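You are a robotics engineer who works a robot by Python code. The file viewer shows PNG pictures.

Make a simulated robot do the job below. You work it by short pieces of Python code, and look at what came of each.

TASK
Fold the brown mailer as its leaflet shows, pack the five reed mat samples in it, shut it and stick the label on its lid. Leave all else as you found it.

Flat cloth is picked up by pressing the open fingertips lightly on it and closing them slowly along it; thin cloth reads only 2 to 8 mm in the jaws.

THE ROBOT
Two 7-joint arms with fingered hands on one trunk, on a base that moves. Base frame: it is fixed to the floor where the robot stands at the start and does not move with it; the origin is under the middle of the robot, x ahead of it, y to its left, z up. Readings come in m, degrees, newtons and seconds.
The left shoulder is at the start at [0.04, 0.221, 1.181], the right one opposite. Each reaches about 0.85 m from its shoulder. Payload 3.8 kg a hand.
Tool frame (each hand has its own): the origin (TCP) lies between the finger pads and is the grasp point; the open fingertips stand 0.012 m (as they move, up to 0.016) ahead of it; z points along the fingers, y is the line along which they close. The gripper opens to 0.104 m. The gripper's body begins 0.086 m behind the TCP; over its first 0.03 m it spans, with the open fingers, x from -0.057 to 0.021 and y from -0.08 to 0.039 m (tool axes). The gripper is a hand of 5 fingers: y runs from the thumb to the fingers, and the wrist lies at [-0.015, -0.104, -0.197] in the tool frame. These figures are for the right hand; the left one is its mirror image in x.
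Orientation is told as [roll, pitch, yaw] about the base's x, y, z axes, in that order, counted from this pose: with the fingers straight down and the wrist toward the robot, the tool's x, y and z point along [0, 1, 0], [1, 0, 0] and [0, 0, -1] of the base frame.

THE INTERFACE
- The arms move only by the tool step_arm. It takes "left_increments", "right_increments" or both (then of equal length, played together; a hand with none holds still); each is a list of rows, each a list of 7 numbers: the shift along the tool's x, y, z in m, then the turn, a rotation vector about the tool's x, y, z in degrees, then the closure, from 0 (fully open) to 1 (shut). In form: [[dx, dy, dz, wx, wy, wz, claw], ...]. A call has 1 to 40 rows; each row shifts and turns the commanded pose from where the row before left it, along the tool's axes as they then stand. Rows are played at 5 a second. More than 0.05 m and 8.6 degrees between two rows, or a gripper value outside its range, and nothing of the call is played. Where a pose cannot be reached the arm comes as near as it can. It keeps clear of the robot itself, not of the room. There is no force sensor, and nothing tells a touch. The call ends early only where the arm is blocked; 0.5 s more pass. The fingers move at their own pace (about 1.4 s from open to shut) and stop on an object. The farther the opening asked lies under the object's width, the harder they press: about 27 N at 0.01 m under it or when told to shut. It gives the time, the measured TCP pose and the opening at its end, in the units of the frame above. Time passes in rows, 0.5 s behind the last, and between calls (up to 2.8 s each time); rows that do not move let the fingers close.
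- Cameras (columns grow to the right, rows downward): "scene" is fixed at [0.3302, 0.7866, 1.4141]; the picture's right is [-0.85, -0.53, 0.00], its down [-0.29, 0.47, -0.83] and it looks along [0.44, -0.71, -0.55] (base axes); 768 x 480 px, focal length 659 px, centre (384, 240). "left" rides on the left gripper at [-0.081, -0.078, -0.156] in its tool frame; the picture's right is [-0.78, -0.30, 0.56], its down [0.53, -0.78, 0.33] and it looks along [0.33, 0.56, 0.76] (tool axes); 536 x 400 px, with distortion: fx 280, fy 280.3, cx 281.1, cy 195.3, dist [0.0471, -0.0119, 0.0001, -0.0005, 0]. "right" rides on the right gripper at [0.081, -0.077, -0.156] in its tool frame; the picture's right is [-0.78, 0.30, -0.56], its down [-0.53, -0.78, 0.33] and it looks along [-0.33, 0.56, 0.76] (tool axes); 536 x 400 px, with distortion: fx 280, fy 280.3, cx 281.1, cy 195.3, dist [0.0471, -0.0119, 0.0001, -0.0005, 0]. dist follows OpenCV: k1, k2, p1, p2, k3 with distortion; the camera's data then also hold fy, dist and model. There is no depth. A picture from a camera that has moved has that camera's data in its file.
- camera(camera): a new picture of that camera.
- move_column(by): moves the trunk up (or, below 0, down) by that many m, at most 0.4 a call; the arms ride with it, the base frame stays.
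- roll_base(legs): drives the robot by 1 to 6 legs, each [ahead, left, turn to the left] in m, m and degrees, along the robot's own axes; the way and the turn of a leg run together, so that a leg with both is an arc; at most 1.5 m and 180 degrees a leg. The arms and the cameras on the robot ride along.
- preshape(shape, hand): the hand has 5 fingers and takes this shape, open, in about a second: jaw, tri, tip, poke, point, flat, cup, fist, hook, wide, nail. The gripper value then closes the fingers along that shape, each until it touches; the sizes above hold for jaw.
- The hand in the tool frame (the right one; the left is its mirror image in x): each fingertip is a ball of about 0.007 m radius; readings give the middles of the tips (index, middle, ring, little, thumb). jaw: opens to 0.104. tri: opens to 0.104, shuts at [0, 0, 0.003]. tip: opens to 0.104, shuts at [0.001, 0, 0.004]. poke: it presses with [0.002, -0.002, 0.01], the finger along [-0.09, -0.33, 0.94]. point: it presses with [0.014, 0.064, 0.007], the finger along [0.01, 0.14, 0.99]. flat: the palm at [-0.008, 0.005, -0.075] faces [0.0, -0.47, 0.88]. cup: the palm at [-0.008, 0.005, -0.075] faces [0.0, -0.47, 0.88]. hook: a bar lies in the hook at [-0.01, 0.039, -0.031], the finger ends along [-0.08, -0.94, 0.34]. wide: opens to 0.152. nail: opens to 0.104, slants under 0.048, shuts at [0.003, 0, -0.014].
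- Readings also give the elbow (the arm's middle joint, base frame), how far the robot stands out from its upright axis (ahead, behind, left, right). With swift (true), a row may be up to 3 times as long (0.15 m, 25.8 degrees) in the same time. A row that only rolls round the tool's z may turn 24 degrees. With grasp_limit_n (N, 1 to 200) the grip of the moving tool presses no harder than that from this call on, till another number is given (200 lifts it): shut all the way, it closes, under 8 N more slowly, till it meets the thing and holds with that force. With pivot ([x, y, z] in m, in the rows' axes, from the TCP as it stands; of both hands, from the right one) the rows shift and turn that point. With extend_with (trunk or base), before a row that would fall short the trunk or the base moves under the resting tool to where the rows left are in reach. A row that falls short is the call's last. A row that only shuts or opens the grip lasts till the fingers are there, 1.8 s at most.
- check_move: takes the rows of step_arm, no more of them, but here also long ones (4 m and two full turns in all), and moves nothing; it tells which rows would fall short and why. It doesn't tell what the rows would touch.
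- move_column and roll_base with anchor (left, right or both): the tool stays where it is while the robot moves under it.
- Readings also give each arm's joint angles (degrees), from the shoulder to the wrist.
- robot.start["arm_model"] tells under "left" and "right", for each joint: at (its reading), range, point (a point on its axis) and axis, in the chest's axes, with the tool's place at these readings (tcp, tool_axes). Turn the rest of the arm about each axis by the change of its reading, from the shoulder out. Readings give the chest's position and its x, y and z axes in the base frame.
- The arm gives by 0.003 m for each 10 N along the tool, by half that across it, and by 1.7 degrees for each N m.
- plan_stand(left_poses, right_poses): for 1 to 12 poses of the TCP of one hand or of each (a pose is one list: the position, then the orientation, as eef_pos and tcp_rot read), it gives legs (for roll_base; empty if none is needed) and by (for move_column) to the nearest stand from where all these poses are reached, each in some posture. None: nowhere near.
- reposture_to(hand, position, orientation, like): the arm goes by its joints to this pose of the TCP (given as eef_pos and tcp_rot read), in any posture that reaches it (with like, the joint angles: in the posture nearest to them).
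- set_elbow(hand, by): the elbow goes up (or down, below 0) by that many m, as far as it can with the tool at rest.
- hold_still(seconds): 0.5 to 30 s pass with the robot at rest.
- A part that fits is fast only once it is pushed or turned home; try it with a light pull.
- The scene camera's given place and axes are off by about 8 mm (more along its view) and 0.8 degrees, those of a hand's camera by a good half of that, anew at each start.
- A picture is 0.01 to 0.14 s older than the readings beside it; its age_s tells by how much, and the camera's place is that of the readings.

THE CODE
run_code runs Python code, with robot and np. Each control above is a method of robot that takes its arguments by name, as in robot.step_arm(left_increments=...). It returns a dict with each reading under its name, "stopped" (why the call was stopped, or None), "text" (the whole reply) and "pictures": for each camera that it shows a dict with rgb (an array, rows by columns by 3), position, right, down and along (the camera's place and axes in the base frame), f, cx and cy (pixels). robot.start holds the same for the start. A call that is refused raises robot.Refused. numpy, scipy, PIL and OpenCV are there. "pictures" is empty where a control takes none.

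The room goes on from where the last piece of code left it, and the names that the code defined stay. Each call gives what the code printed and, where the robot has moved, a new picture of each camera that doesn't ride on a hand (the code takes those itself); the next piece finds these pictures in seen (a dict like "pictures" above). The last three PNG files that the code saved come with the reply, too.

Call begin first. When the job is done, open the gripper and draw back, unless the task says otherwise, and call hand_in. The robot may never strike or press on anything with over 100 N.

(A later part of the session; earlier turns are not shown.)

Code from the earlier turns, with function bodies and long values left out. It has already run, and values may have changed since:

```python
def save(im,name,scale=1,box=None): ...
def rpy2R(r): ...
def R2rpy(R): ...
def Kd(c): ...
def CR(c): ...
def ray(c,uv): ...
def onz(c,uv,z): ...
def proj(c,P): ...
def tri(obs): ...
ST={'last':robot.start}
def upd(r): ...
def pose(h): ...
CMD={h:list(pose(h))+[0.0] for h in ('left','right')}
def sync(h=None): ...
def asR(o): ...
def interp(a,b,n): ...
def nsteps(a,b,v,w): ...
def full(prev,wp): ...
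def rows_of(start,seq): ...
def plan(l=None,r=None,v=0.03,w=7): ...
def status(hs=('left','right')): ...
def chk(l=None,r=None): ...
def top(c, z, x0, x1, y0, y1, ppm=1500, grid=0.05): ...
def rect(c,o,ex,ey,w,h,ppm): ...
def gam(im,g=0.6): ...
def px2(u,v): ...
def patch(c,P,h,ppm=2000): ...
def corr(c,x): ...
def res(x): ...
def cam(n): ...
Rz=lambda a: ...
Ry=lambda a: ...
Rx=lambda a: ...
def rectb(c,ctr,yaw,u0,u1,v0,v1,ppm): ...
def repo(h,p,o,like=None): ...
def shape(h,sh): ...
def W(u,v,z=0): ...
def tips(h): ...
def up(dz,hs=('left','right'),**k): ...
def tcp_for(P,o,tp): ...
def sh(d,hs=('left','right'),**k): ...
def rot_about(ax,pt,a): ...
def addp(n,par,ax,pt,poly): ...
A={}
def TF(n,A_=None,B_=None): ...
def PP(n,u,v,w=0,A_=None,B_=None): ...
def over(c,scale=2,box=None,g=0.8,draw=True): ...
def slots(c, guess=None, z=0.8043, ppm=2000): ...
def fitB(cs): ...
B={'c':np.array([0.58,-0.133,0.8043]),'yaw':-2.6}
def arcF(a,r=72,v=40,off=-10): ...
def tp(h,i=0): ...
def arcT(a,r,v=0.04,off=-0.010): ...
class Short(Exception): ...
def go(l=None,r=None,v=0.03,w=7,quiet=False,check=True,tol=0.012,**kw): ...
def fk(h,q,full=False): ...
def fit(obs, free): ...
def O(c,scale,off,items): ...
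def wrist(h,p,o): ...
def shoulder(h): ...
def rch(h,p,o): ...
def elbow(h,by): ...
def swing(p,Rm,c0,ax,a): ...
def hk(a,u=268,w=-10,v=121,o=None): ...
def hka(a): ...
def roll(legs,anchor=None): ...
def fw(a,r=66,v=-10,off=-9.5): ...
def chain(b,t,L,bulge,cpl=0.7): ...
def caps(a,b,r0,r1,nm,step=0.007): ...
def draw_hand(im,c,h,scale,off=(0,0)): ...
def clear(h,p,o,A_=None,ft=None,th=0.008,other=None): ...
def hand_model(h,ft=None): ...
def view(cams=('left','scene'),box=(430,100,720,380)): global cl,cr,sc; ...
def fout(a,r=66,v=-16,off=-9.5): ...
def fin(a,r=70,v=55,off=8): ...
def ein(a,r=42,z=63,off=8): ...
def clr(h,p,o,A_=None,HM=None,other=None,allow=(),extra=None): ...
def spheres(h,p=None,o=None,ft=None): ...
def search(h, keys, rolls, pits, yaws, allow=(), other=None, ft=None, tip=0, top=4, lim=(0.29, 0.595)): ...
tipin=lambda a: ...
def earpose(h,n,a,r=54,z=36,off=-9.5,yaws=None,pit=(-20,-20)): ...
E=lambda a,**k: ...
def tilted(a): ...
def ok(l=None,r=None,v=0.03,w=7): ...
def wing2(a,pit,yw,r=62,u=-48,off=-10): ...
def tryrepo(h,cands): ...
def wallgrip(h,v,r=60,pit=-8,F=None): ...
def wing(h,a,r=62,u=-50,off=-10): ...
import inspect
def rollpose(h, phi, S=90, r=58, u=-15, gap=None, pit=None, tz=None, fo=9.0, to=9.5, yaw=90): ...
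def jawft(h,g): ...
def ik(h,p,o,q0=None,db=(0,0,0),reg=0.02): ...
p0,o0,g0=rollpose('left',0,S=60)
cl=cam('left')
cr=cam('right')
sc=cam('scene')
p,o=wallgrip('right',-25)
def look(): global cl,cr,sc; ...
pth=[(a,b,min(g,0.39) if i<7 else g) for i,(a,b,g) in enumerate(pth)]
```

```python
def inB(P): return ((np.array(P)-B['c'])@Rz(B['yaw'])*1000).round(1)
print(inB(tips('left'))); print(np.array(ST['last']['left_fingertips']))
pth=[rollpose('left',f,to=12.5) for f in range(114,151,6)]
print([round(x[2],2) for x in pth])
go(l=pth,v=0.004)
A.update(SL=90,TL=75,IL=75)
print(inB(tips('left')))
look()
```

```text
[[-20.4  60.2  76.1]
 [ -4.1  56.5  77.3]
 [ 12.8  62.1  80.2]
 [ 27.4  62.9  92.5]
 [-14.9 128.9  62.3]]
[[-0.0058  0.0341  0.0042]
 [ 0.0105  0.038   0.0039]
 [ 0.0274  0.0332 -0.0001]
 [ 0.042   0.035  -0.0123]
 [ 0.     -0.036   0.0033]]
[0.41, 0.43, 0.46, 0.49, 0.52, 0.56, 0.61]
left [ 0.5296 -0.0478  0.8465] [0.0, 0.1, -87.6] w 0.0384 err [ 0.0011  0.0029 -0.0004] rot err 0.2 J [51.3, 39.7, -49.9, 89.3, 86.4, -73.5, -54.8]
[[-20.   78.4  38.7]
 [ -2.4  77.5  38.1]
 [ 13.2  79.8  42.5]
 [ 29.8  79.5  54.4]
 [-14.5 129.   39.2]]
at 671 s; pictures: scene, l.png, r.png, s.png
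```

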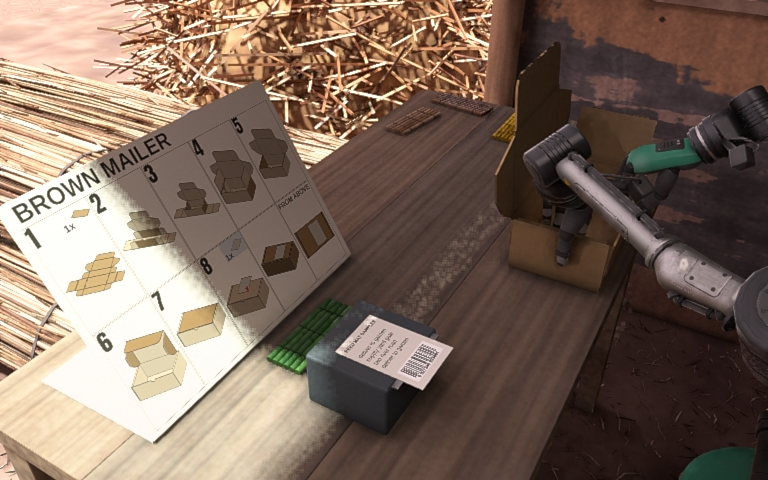

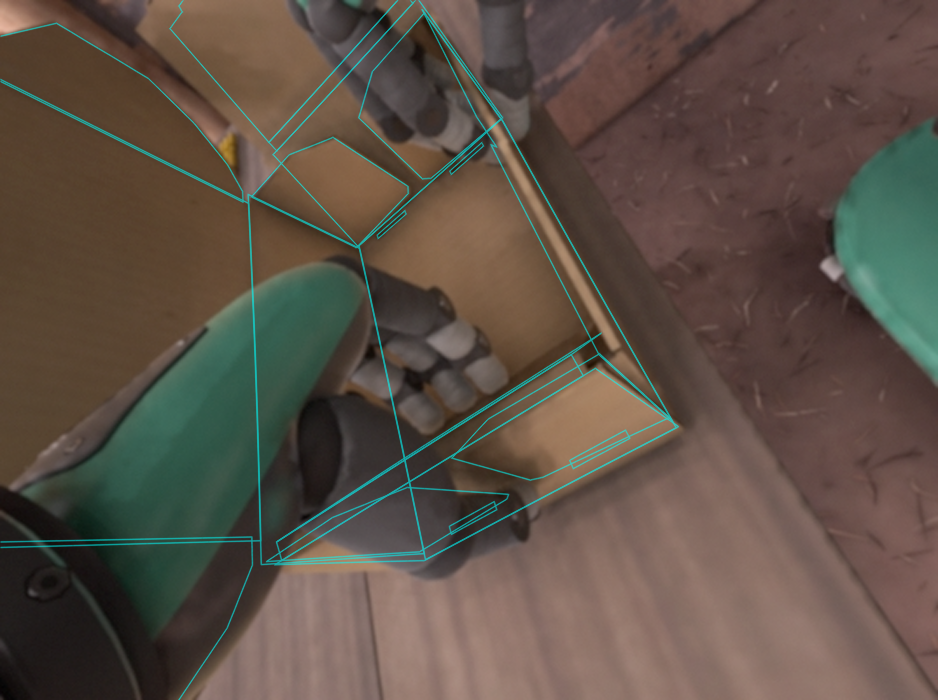

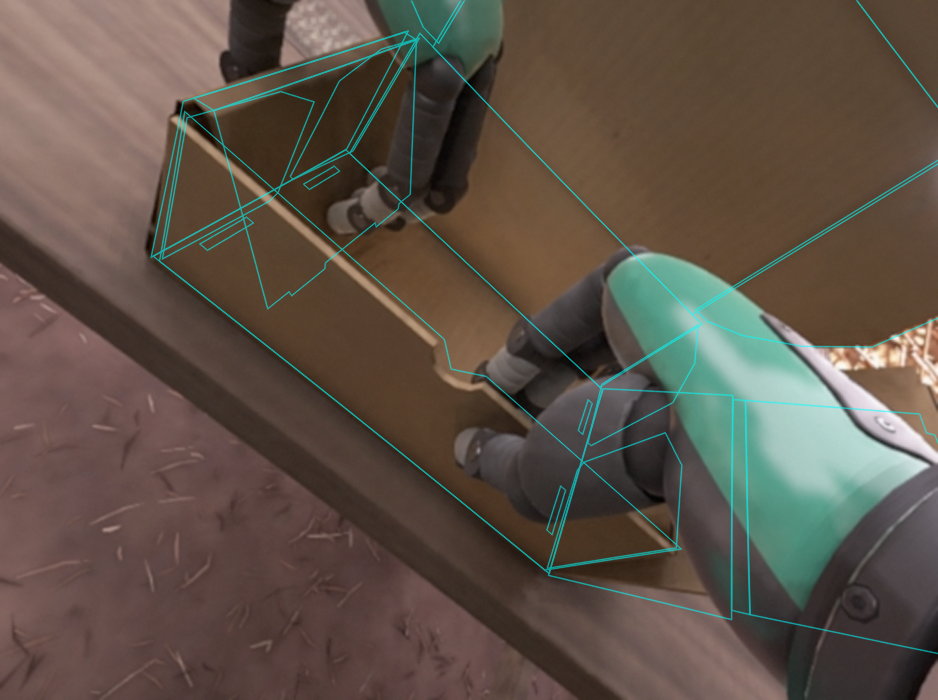

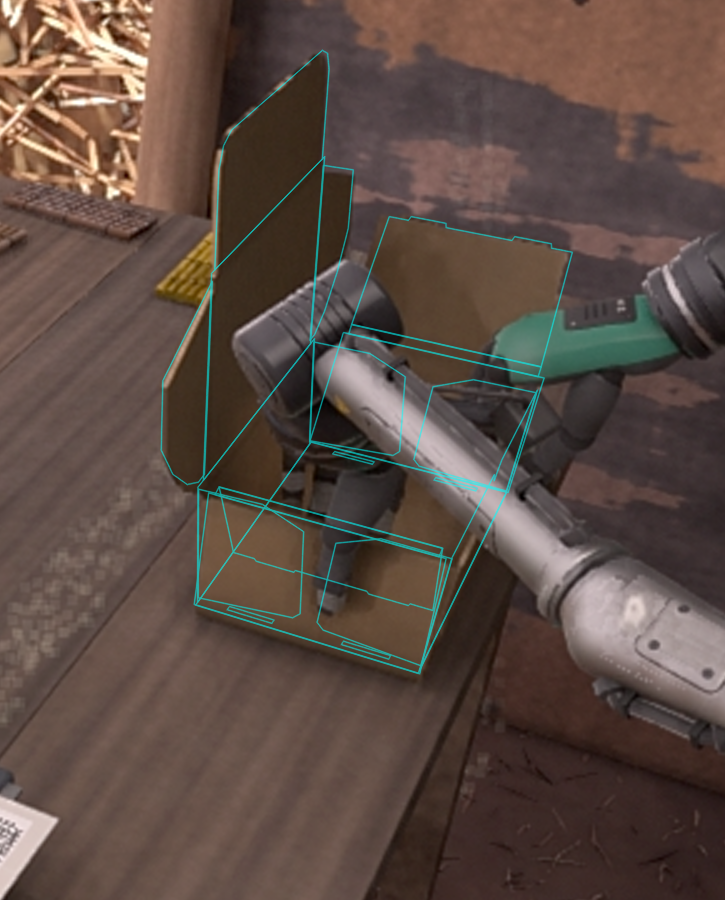

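```python
pth=[rollpose('left',f,to=12.5) for f in range(155,181,5)]
print([round(x[2],2) for x in pth])
go(l=pth,v=0.003,grasp_limit_n=22)
print(inB(tips('left')))
go(l=[(None,None,1.0)])
upd(robot.hold_still(seconds=3)); status()
A.update(SL=90,TL=90,IL=90)
print(inB(tips('left')))
look()
```

```text
[0.64, 0.69, 0.73, 0.77, 0.82, 0.87]
left [ 0.5294 -0.0377  0.8379] [0.4, -0.3, -87.6] w 0.0243 err [ 0.0015 -0.0008  0.0051] rot err 0.5 J [50.0, 40.7, -49.2, 88.4, 87.1, -72.9, -57.4]
[[-19.7  97.3  30.6]
 [ -3.4  96.6  31.7]
 [ 14.1  97.   35.4]
 [ 30.2  96.9  46.4]
 [-12.9 125.8  31.9]]
left [ 0.5295 -0.0374  0.838 ] [0.4, -0.3, -87.6] w 0.0231 err [ 0.0016 -0.0005  0.0052] rot err 0.5 J [50.0, 40.7, -49.2, 88.3, 87.2, -72.9, -57.5]
left [ 0.5297 -0.0367  0.8385] [0.3, -0.1, -87.5] w 0.0206 err [0.0018 0.0002 0.0057] rot err 0.4 J [49.9, 40.8, -49.2, 88.3, 87.1, -72.9, -57.4]
right [ 0.4728 -0.1779  0.8618] [0.2, -8.5, 13.0] w 0.0 err [-0.0019  0.0015  0.0036] rot err 0.6 J [40.2, 33.6, -62.6, 123.7, 8.7, -80.5, 57.9]
[[-18.7 102.4  31.8]
 [ -2.3 101.2  33.4]
 [ 14.1 101.9  35. ]
 [ 28.4  99.6  46.2]
 [-13.5 127.   33.2]]
at 678 s; pictures: scene, l.png, r.png, s.png
```

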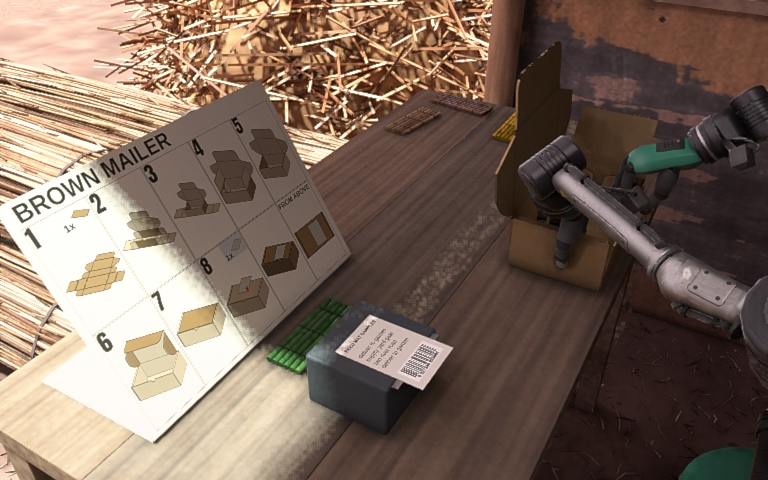

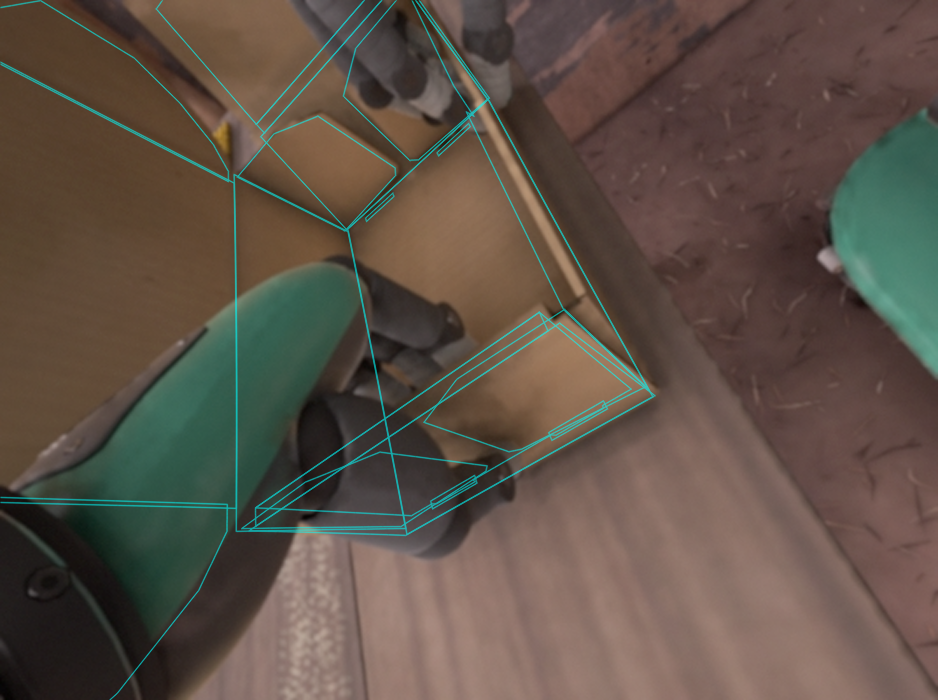

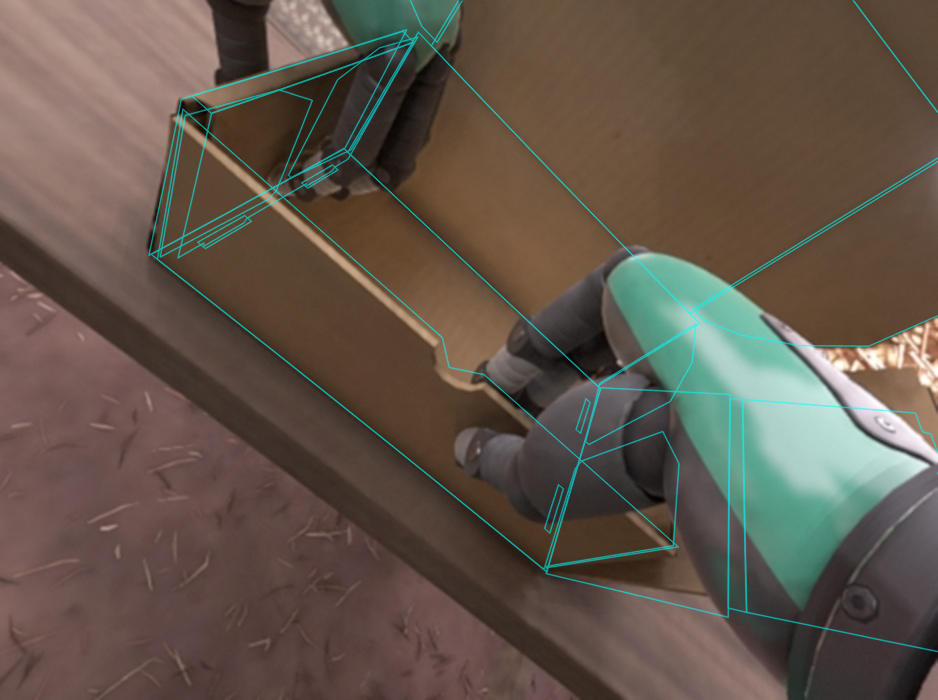

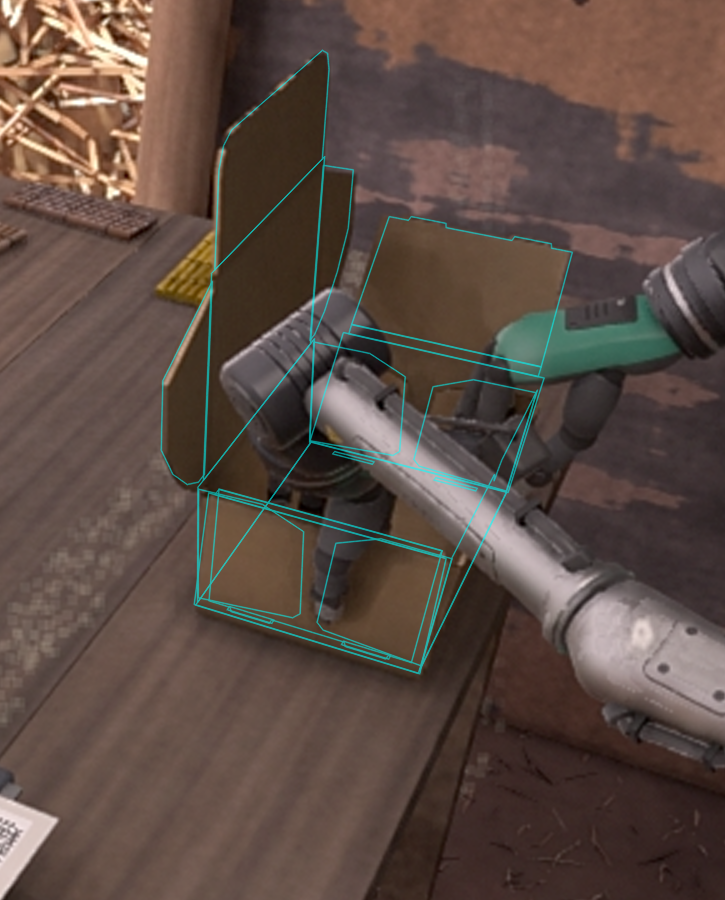

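```python
go(l=[(CMD['left'][0]+[0,0,0.005],None,None)],v=0.002)
upd(robot.hold_still(seconds=12)); status(['left']); print(inB(tips('left')))
c=CMD['left'][0]
go(l=[(c+[0,-0.002,0.001],None,0.8),(c+[0,-0.006,0.002],None,0.65),(c+[0,-0.012,0.003],None,0.45)],v=0.002)
print(inB(tips('left')))
look()
```

```text
left [ 0.5278 -0.0354  0.8368] [0.1, 0.2, -87.5] w 0.0136 err [-0.0001  0.0015 -0.001 ] rot err 0.3 J [50.0, 40.9, -49.3, 88.5, 87.0, -73.2, -57.2]
left [ 0.5281 -0.0359  0.8369] [0.2, 0.2, -87.5] w 0.0122 err [ 0.0002  0.001  -0.0009] rot err 0.4 J [50.0, 40.9, -49.2, 88.5, 87.0, -73.2, -57.2]
[[-21.1 106.3  29.6]
 [ -3.  106.7  31.9]
 [ 12.9 105.4  35.2]
 [ 26.7 104.9  45.4]
 [-14.7 125.7  31.2]]
left [ 0.5293 -0.0482  0.8395] [0.1, 0.0, -87.6] w 0.0562 err [ 0.0014  0.0007 -0.0013] rot err 0.2 J [50.4, 39.6, -49.8, 88.9, 86.1, -73.0, -55.6]
[[-19.8  68.4  31.4]
 [ -3.6  68.1  31.4]
 [ 12.3  68.1  35.4]
 [ 29.7  65.8  47.3]
 [-13.4 140.   31.4]]
at 693 s; pictures: scene, l.png, r.png, s.png
```

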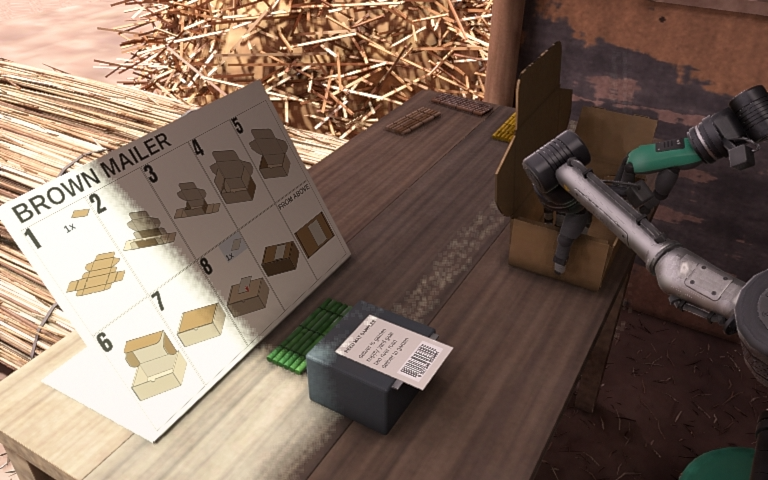

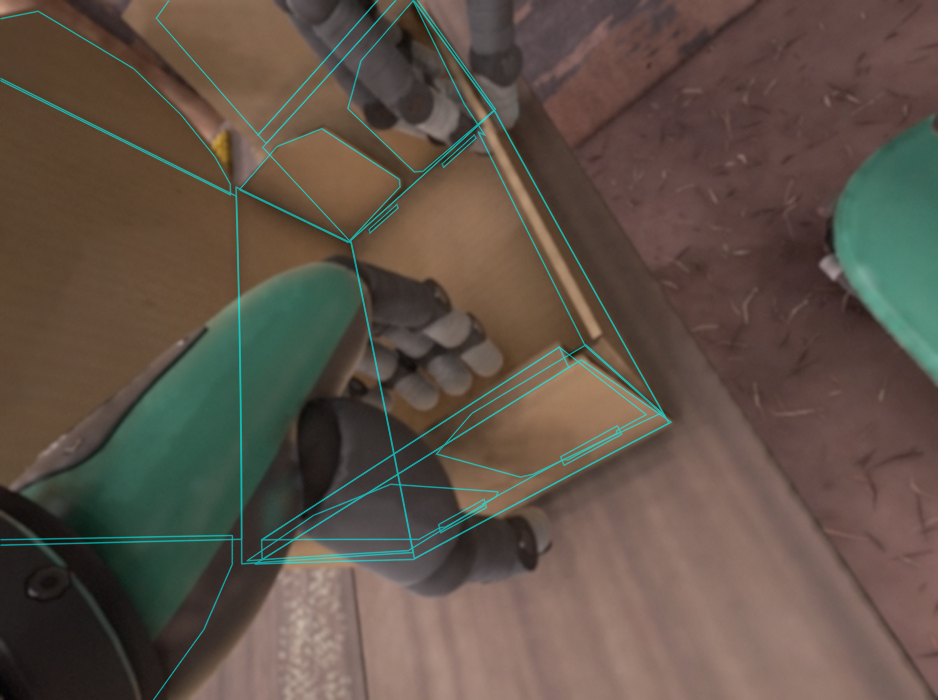

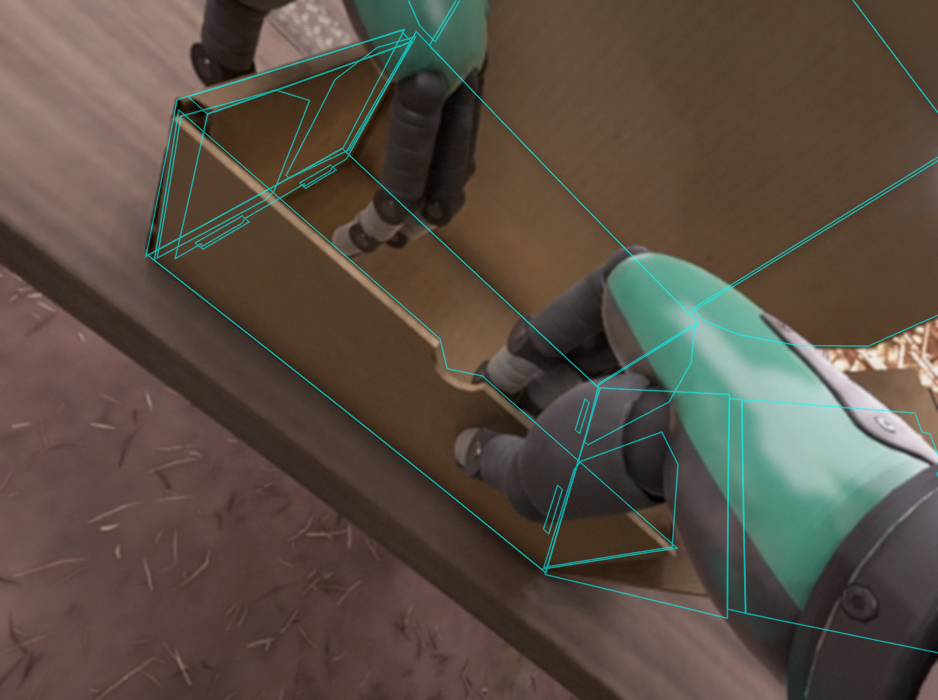

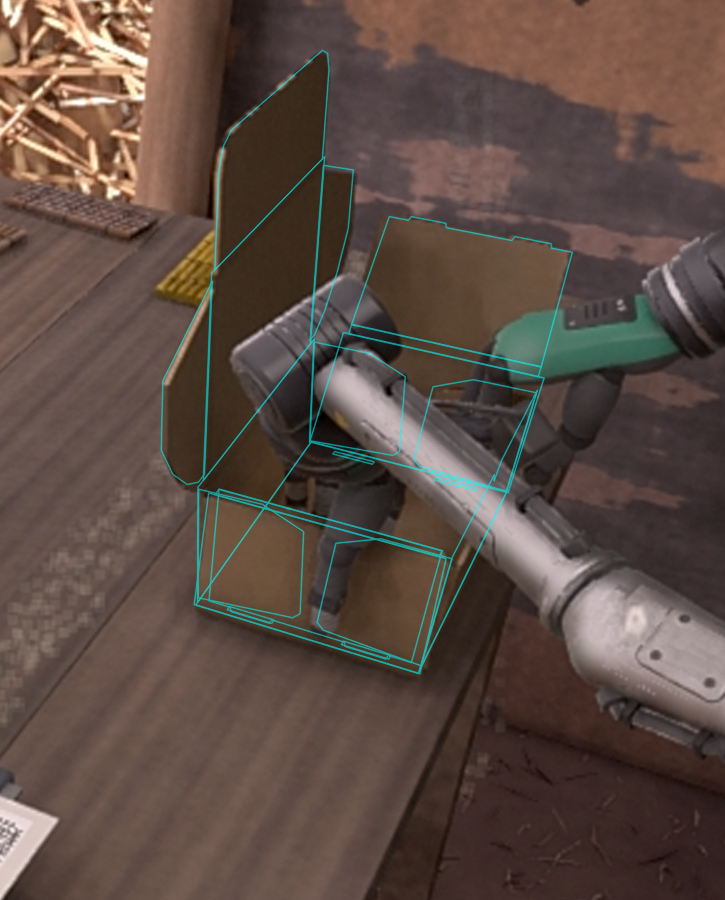

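```python
c=CMD['left'][0]
go(l=[(c+[0,0,0.09],None,None),(c+[-0.02,0.07,0.14],[0,-15,-70],None)],v=0.015)
cr=cam('right');cl=cam('left');sc=cam('scene')
save(gam(cr['rgb'],0.6) if 'gam' in globals() else cr['rgb'],'r.png',4,(60,10,300,170))
save(over(cl,1.75),'l.png'); save(over(sc,2.5,(430,20,720,380)),'s.png')
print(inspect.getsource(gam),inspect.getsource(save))
```

```text
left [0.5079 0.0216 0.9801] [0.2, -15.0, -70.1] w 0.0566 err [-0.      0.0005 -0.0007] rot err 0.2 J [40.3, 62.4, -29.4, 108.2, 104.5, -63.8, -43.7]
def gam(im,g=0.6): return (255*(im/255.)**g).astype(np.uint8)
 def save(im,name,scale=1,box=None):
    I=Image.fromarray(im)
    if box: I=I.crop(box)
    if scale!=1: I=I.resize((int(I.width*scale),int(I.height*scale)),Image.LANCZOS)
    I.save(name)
at 696 s; pictures: scene, r.png, l.png, s.png
```

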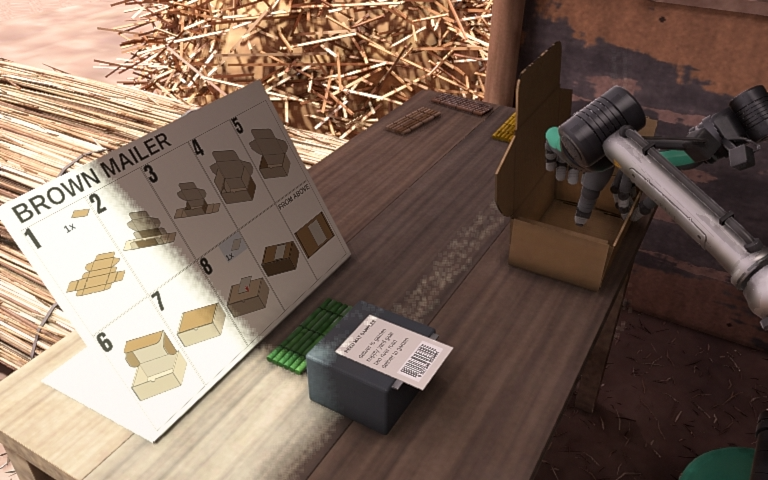

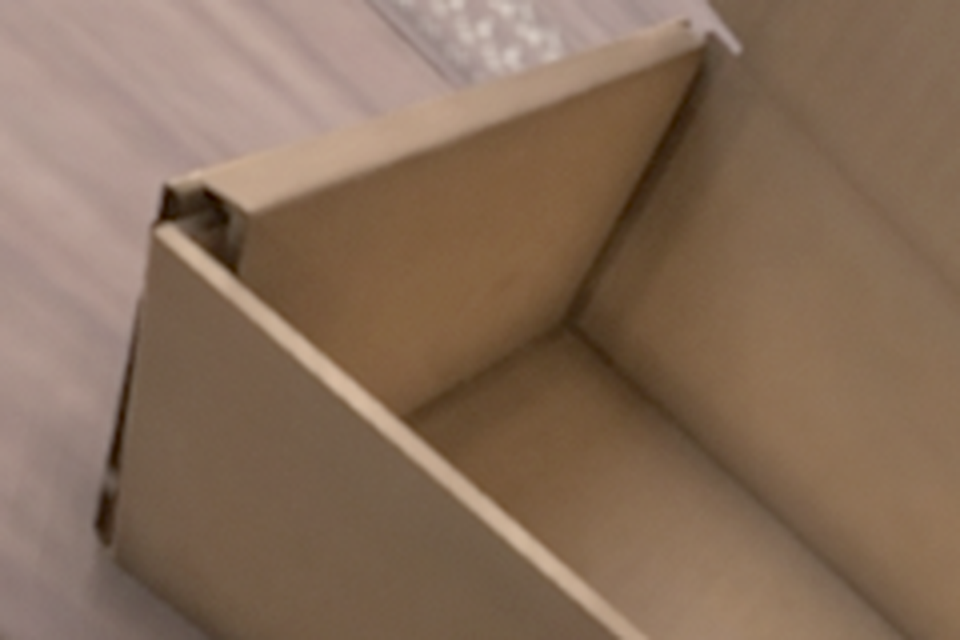

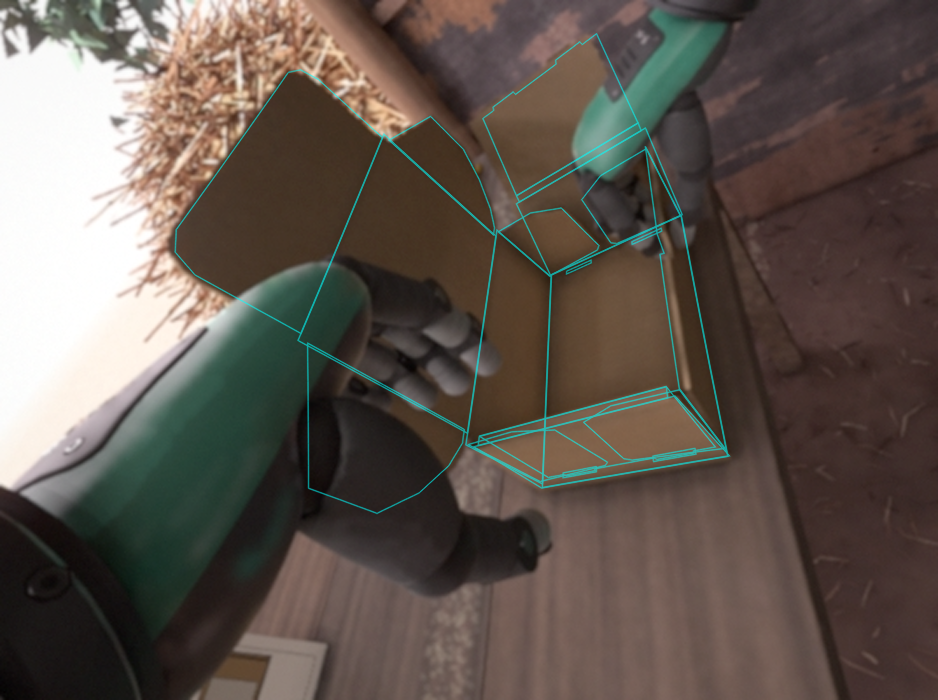

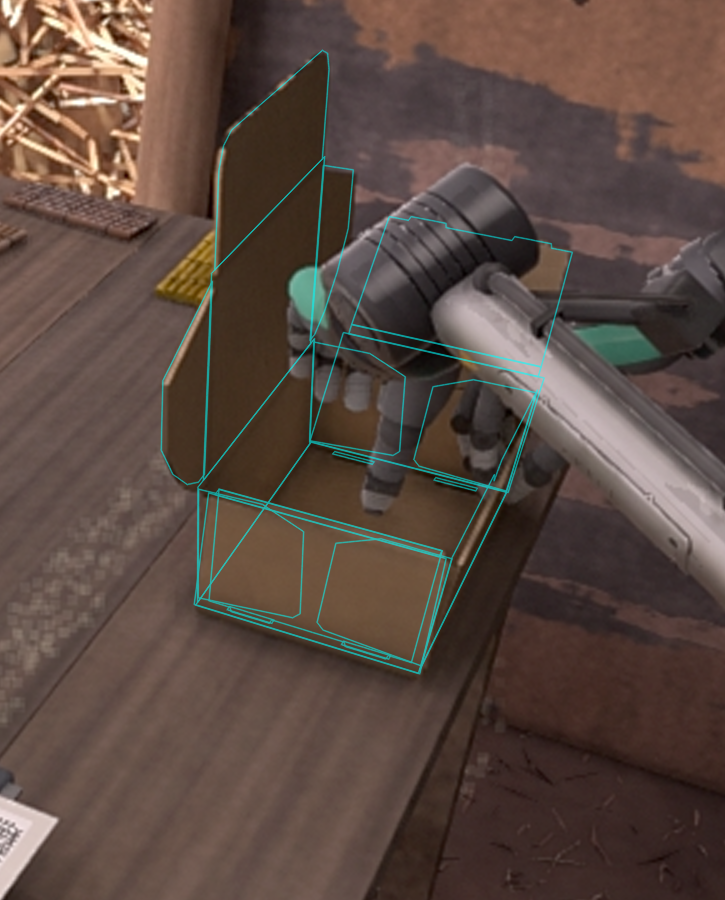

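```python
go(r=[(CMD['right'][0]+[0,0,0.006],None,None)],v=0.003)
go(r=[(None,None,0.6)])
go(r=[(CMD['right'][0]+[-0.005,0,0.07],None,None),([0.46,-0.22,1.0],[0,-15,25],None)],v=0.015)
p0,o0,g0=rollpose('right',0,S=48)
print(p0,o0,clear('right',p0+[0,-0.015,0],o0,ft=jawft('right',.39)))
go(r=[([0.48,-0.40,1.0],[0,-30,65],0.39)],v=0.02)
p,o=wallgrip('left',25)
go(l=[(p+[-0.003,0,0.075],o,0.6)],r=[(p0+[0,-0.02,0.02],o0,0.39)],v=0.02)
look()
```

```text
right [ 0.4741 -0.1795  0.8633] [0.1, -8.0, 13.1] w 0.0 err [-0.0006 -0.0001 -0.0009] rot err 0.2 J [40.4, 33.4, -62.3, 123.8, 9.3, -81.1, 57.6]
right [ 0.4741 -0.1794  0.8636] [0.1, -8.1, 13.2] w 0.0399 err [-0.0006 -0.     -0.0006] rot err 0.2 J [40.5, 33.5, -62.3, 123.9, 9.4, -81.0, 57.5]
right [ 0.458  -0.2203  0.9984] [0.2, -15.1, 24.7] w 0.0402 err [-0.002  -0.0003 -0.0016] rot err 0.3 J [46.4, 46.9, -46.3, 141.1, 31.7, -80.4, 46.6]
[ 0.5428 -0.4101  0.8918] [0, np.float64(-30.0), 92.28318250628956] 
right [ 0.4789 -0.3996  0.9986] [-0.1, -30.3, 64.9] w 0.0637 err [-0.0011  0.0004 -0.0014] rot err 0.3 J [30.9, 91.4, -36.3, 113.6, 154.6, -41.2, -80.8]
left [ 0.4714 -0.1294  0.9391] [-0.4, -8.1, -8.3] w 0.0415 err [ 0.0017  0.     -0.0001] rot err 0.5 J [44.7, 32.7, -54.9, 131.0, 15.9, -94.2, 57.1]
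right [ 0.5414 -0.4302  0.9106] [-0.2, -30.2, 92.1] w 0.0636 err [-0.0014 -0.0001 -0.0012] rot err 0.4 J [52.2, 51.3, -42.7, 63.0, 129.8, -89.2, -93.1]
at 706 s; pictures: scene, l.png, r.png, s.png
```

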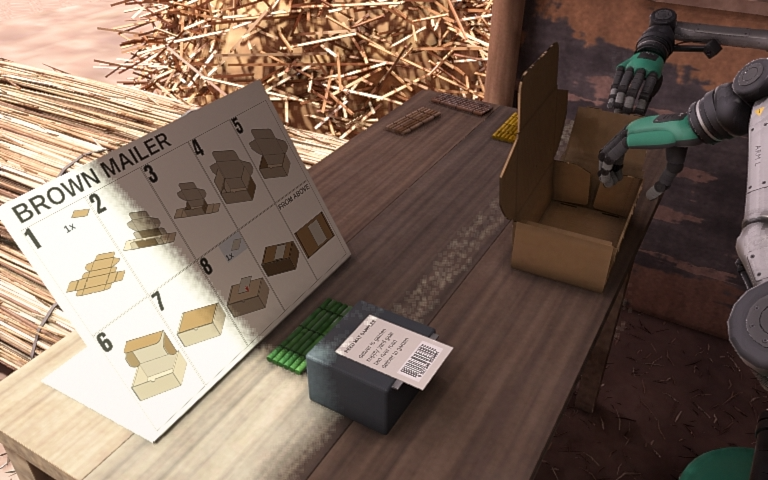

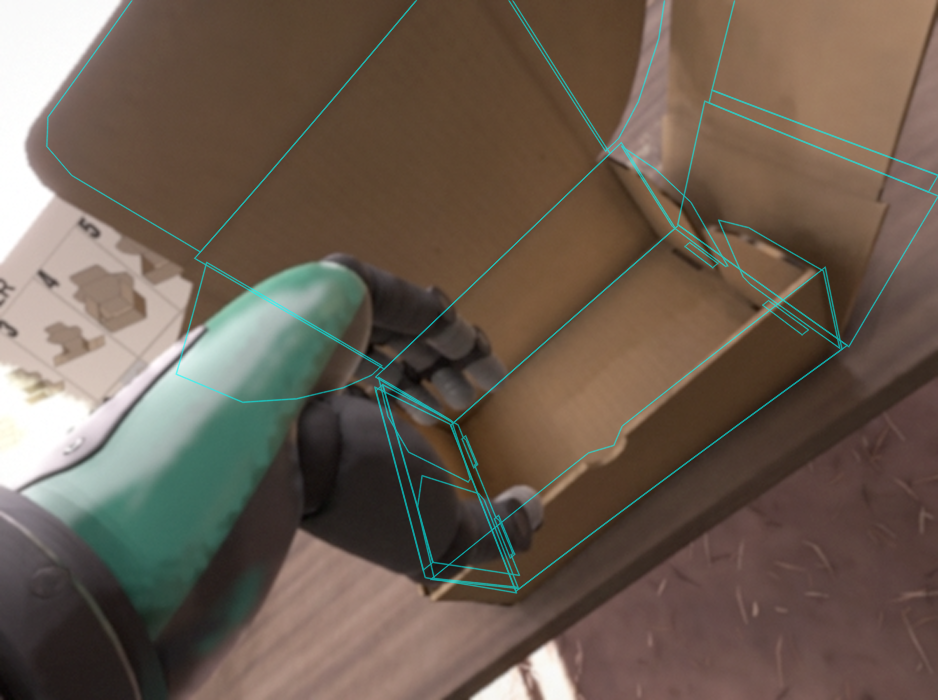

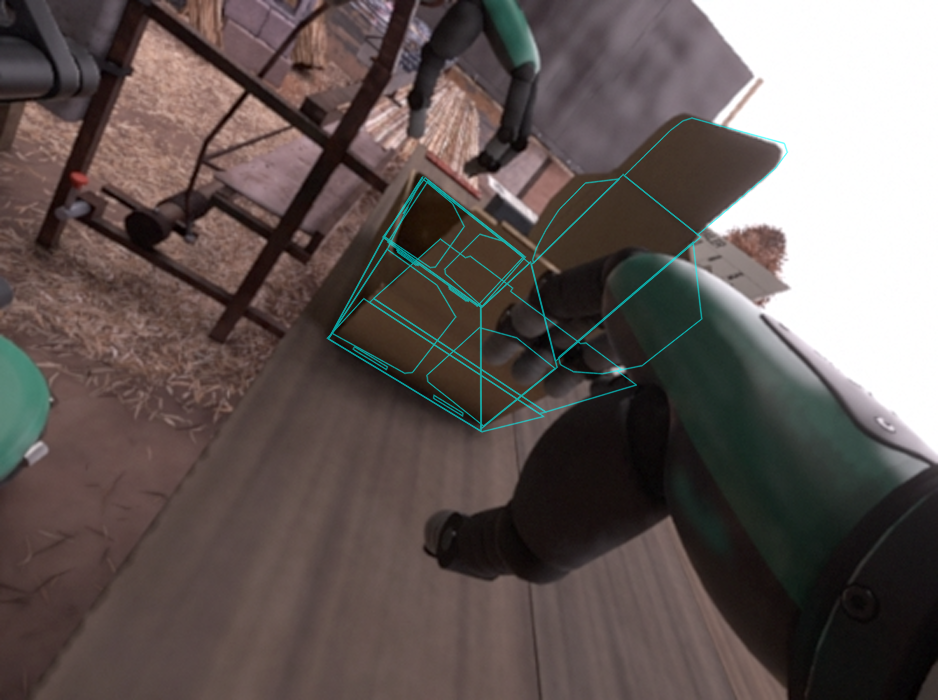

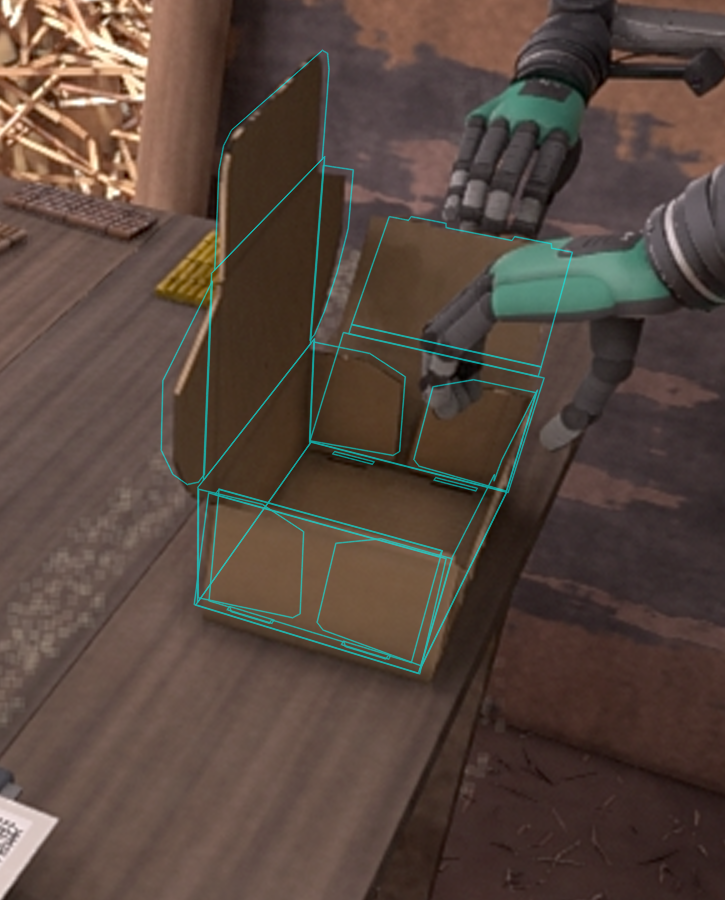

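```python
obs=O(sc,2.5,(430,20),[('IR',64,-289,372,219),('lid',288.5,-105,322,158),('DR',255,-179,346,175),('DL',255,179,177,392),('base',-70,117,432,680),('base',70,117,205,614),('lid',288.5,105,219,284)])
obs+=O(cl,1.75,(0,0),[('sRb',36.5,-110,686,259),('SR',-71,-200,886,205),('F',-153,114,430,598),('F',-153,-114,815,268),('F',-143,0,611,458)])
fit(obs,['x','y','yaw','K','lid','F','SR'])
save(over(cl,1.75),'l.png'); save(over(cr,1.75),'r.png'); save(over(sc,2.5,(430,20,720,380)),'s.png')
```

```text
{'x': 54.56, 'y': -14.52, 'yaw': 4.89, 'K': 86.48, 'lid': -1.09, 'F': 86.31, 'SR': 65.0} res [3.4 1.5 1.1 0.7 1.7 1.9 1.  1.1 1.7 0.7 1.1 2.5]
at 706 s; pictures: l.png, r.png, s.png
```

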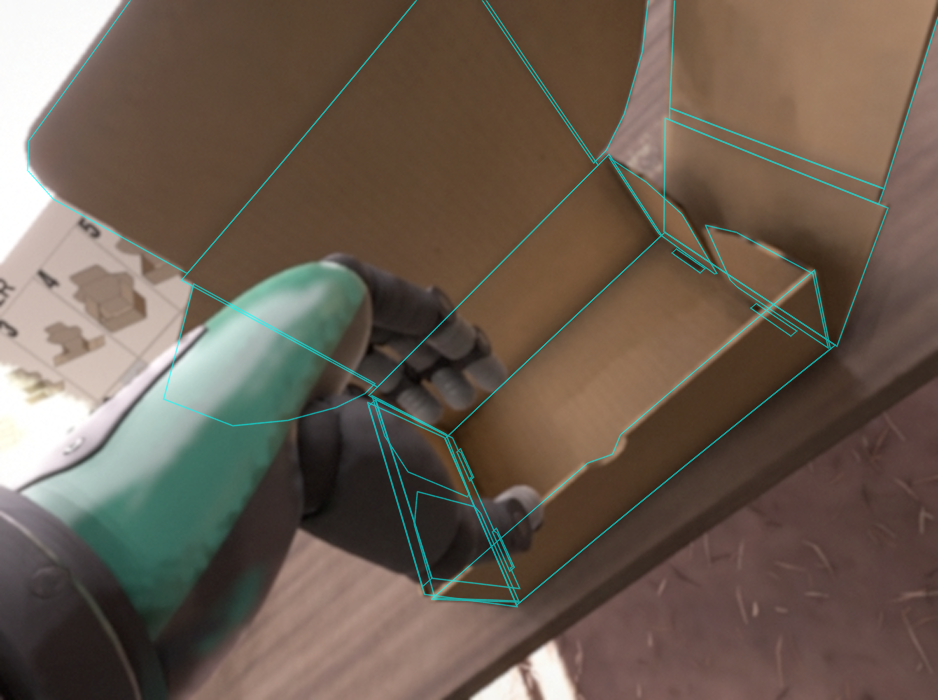

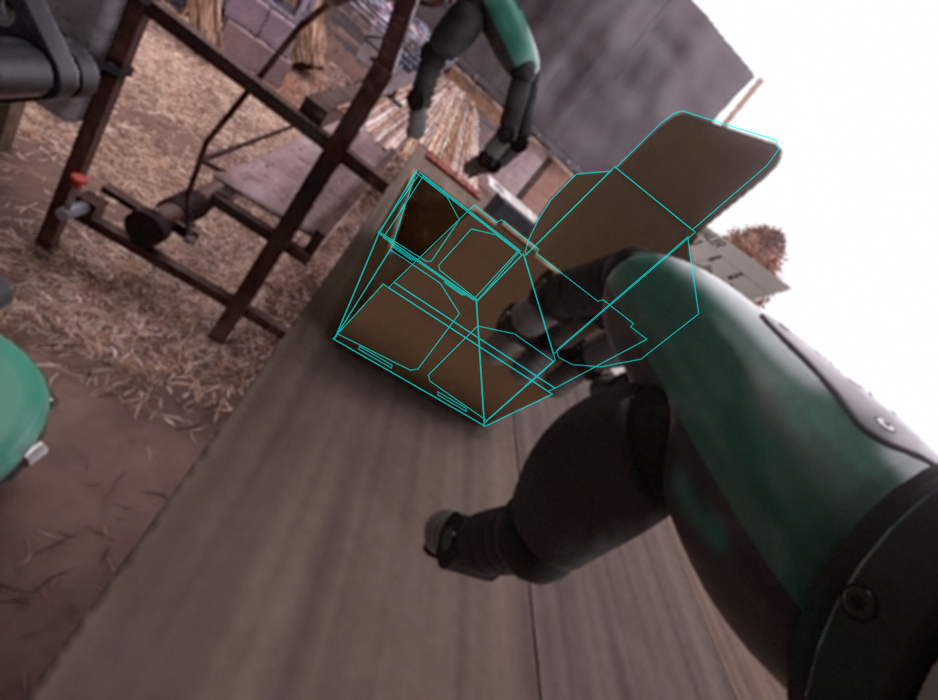

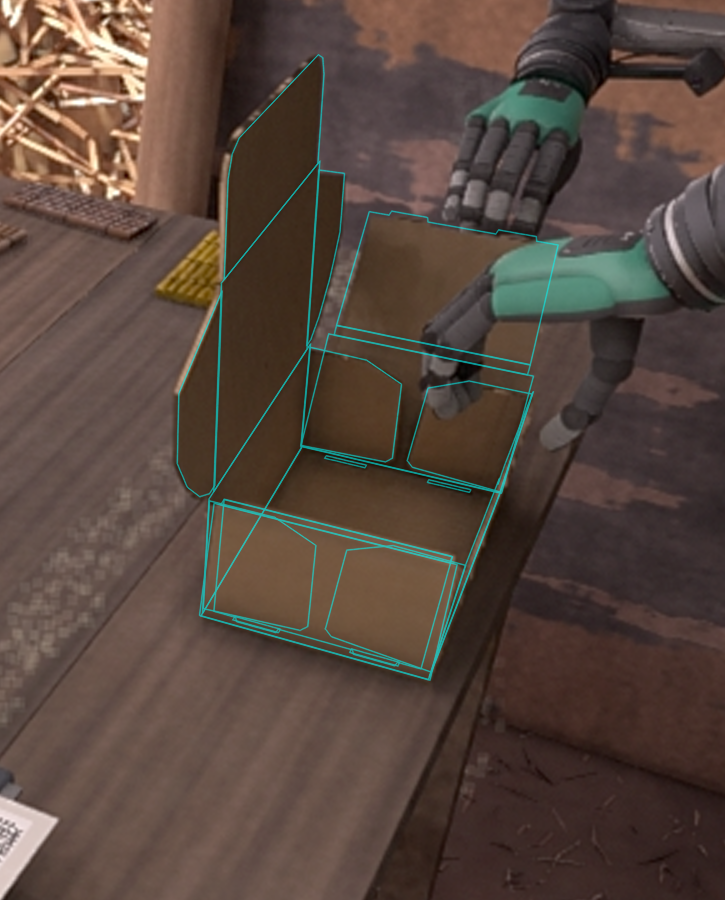

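```python
p,o=wallgrip('left',25)
go(l=[(p+[-0.002,0,0.05],o,0.6),(p,o,0.6)],v=0.012)
go(l=[(None,None,1.0)],grasp_limit_n=22)
go(l=[(CMD['left'][0]-[0,0,0.006],None,None)],v=0.002)
look()
```

```text
left [ 0.4701 -0.1256  0.862 ] [-0.4, -7.9, -6.0] w 0.0415 err [ 0.0014  0.0011 -0.0021] rot err 0.4 J [37.9, 35.0, -60.9, 126.1, 6.2, -85.2, 62.1]
left [ 0.4701 -0.1256  0.8619] [-0.3, -7.9, -6.0] w 0.0 err [ 0.0014  0.0011 -0.0022] rot err 0.3 J [38.0, 35.0, -60.9, 126.1, 6.2, -85.3, 62.1]
left [ 0.4688 -0.1269  0.86  ] [-0.4, -8.2, -6.3] w 0.0 err [ 0.0001 -0.0002  0.0019] rot err 0.5 J [37.8, 35.0, -61.0, 125.9, 6.0, -84.6, 62.0]
at 712 s; pictures: scene, l.png, r.png, s.png
```

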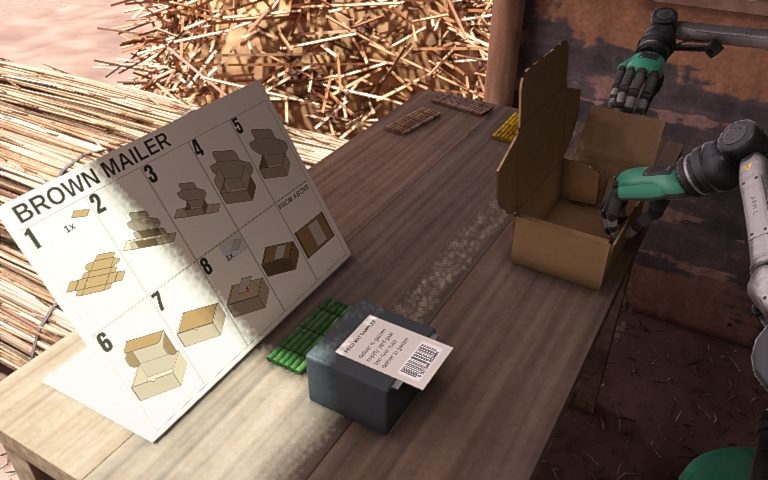

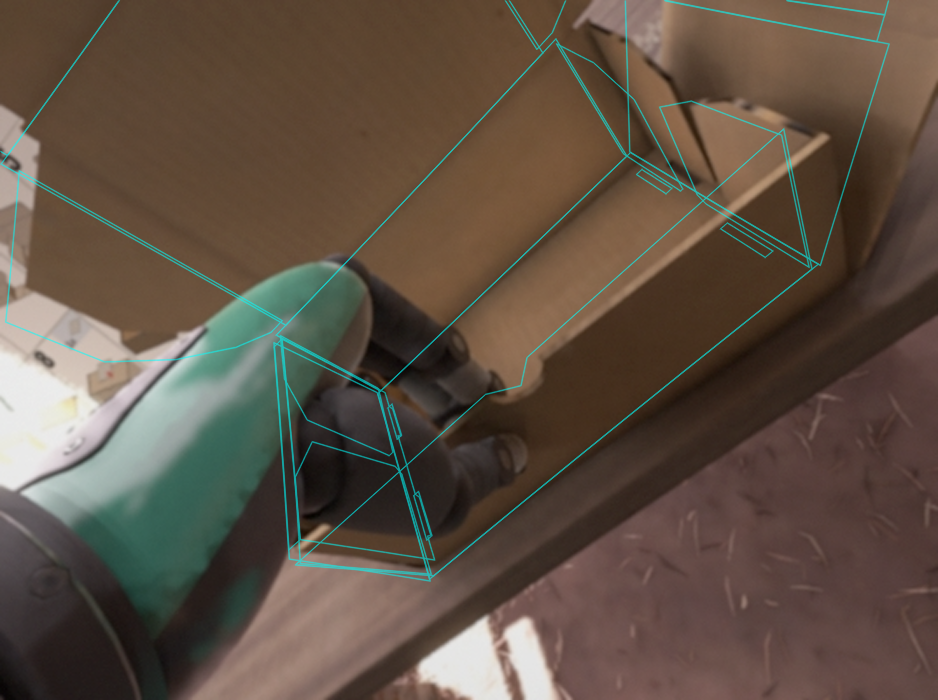

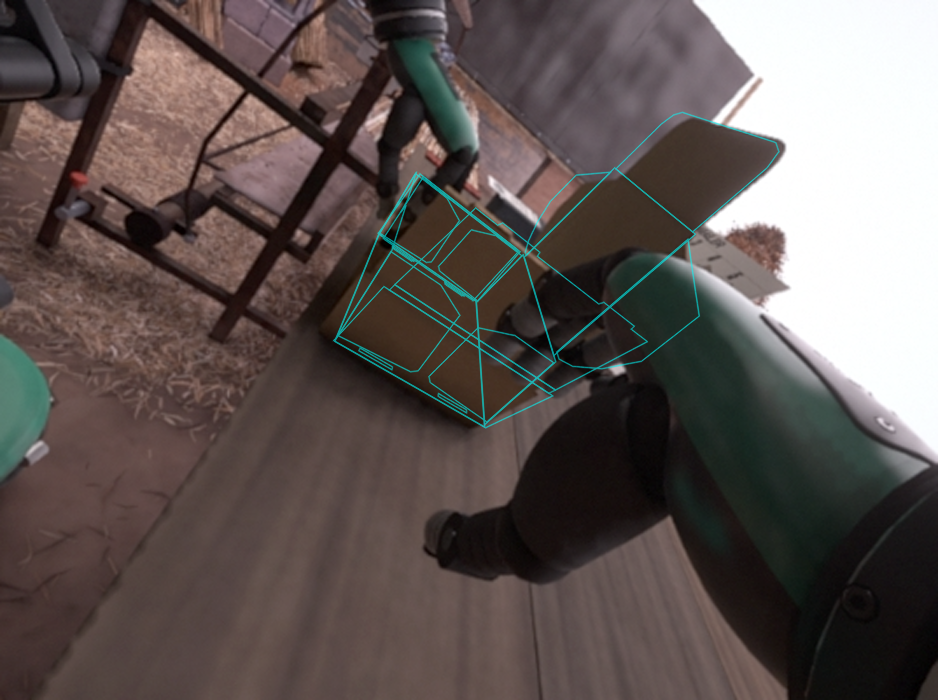

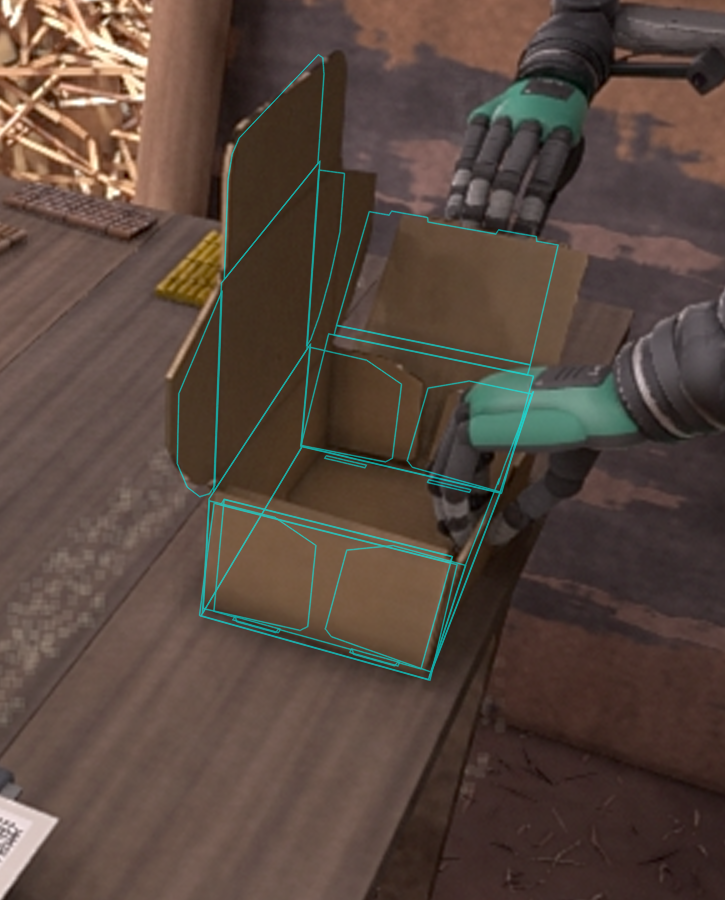

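```python
obs=O(sc,2.5,(430,20),[('IR',64,-289,402,217),('IR',-64,-289,588,252),('DR',255,-179,376,173),('DL',255,179,168,378),('base',-70,117,424,671),('base',70,117,203,600),('lid',288.5,105,221,276)])
obs+=O(cl,1.75,(0,0),[('F',-153,114,297,555),('F',-153,-114,824,135),('F',-143,0,530,393),('base',-70,-117,862,265)])
fit(obs,['x','y','yaw','K','lid','F','SR'])
go(l=[(CMD['left'][0]-[0,0,0.0015],None,None)],v=0.002)
save(over(cl,1.75),'l.png'); save(over(cr,1.75),'r.png'); save(over(sc,2.5,(430,20,720,380)),'s.png')
```

```text
{'x': 54.11, 'y': -15.31, 'yaw': 1.0, 'K': 89.91, 'lid': -7.89, 'F': 86.4, 'SR': 57.6} res [1.  0.3 1.6 2.1 1.6 1.5 1.3 1.3 1.1 1.8 8.7]
left [ 0.4687 -0.1269  0.8596] [-0.5, -8.3, -6.3] w 0.0 err [-0.     -0.0002  0.003 ] rot err 0.6 J [37.6, 35.0, -61.0, 125.9, 5.8, -84.5, 62.1]
at 712 s; pictures: scene, l.png, r.png, s.png
```

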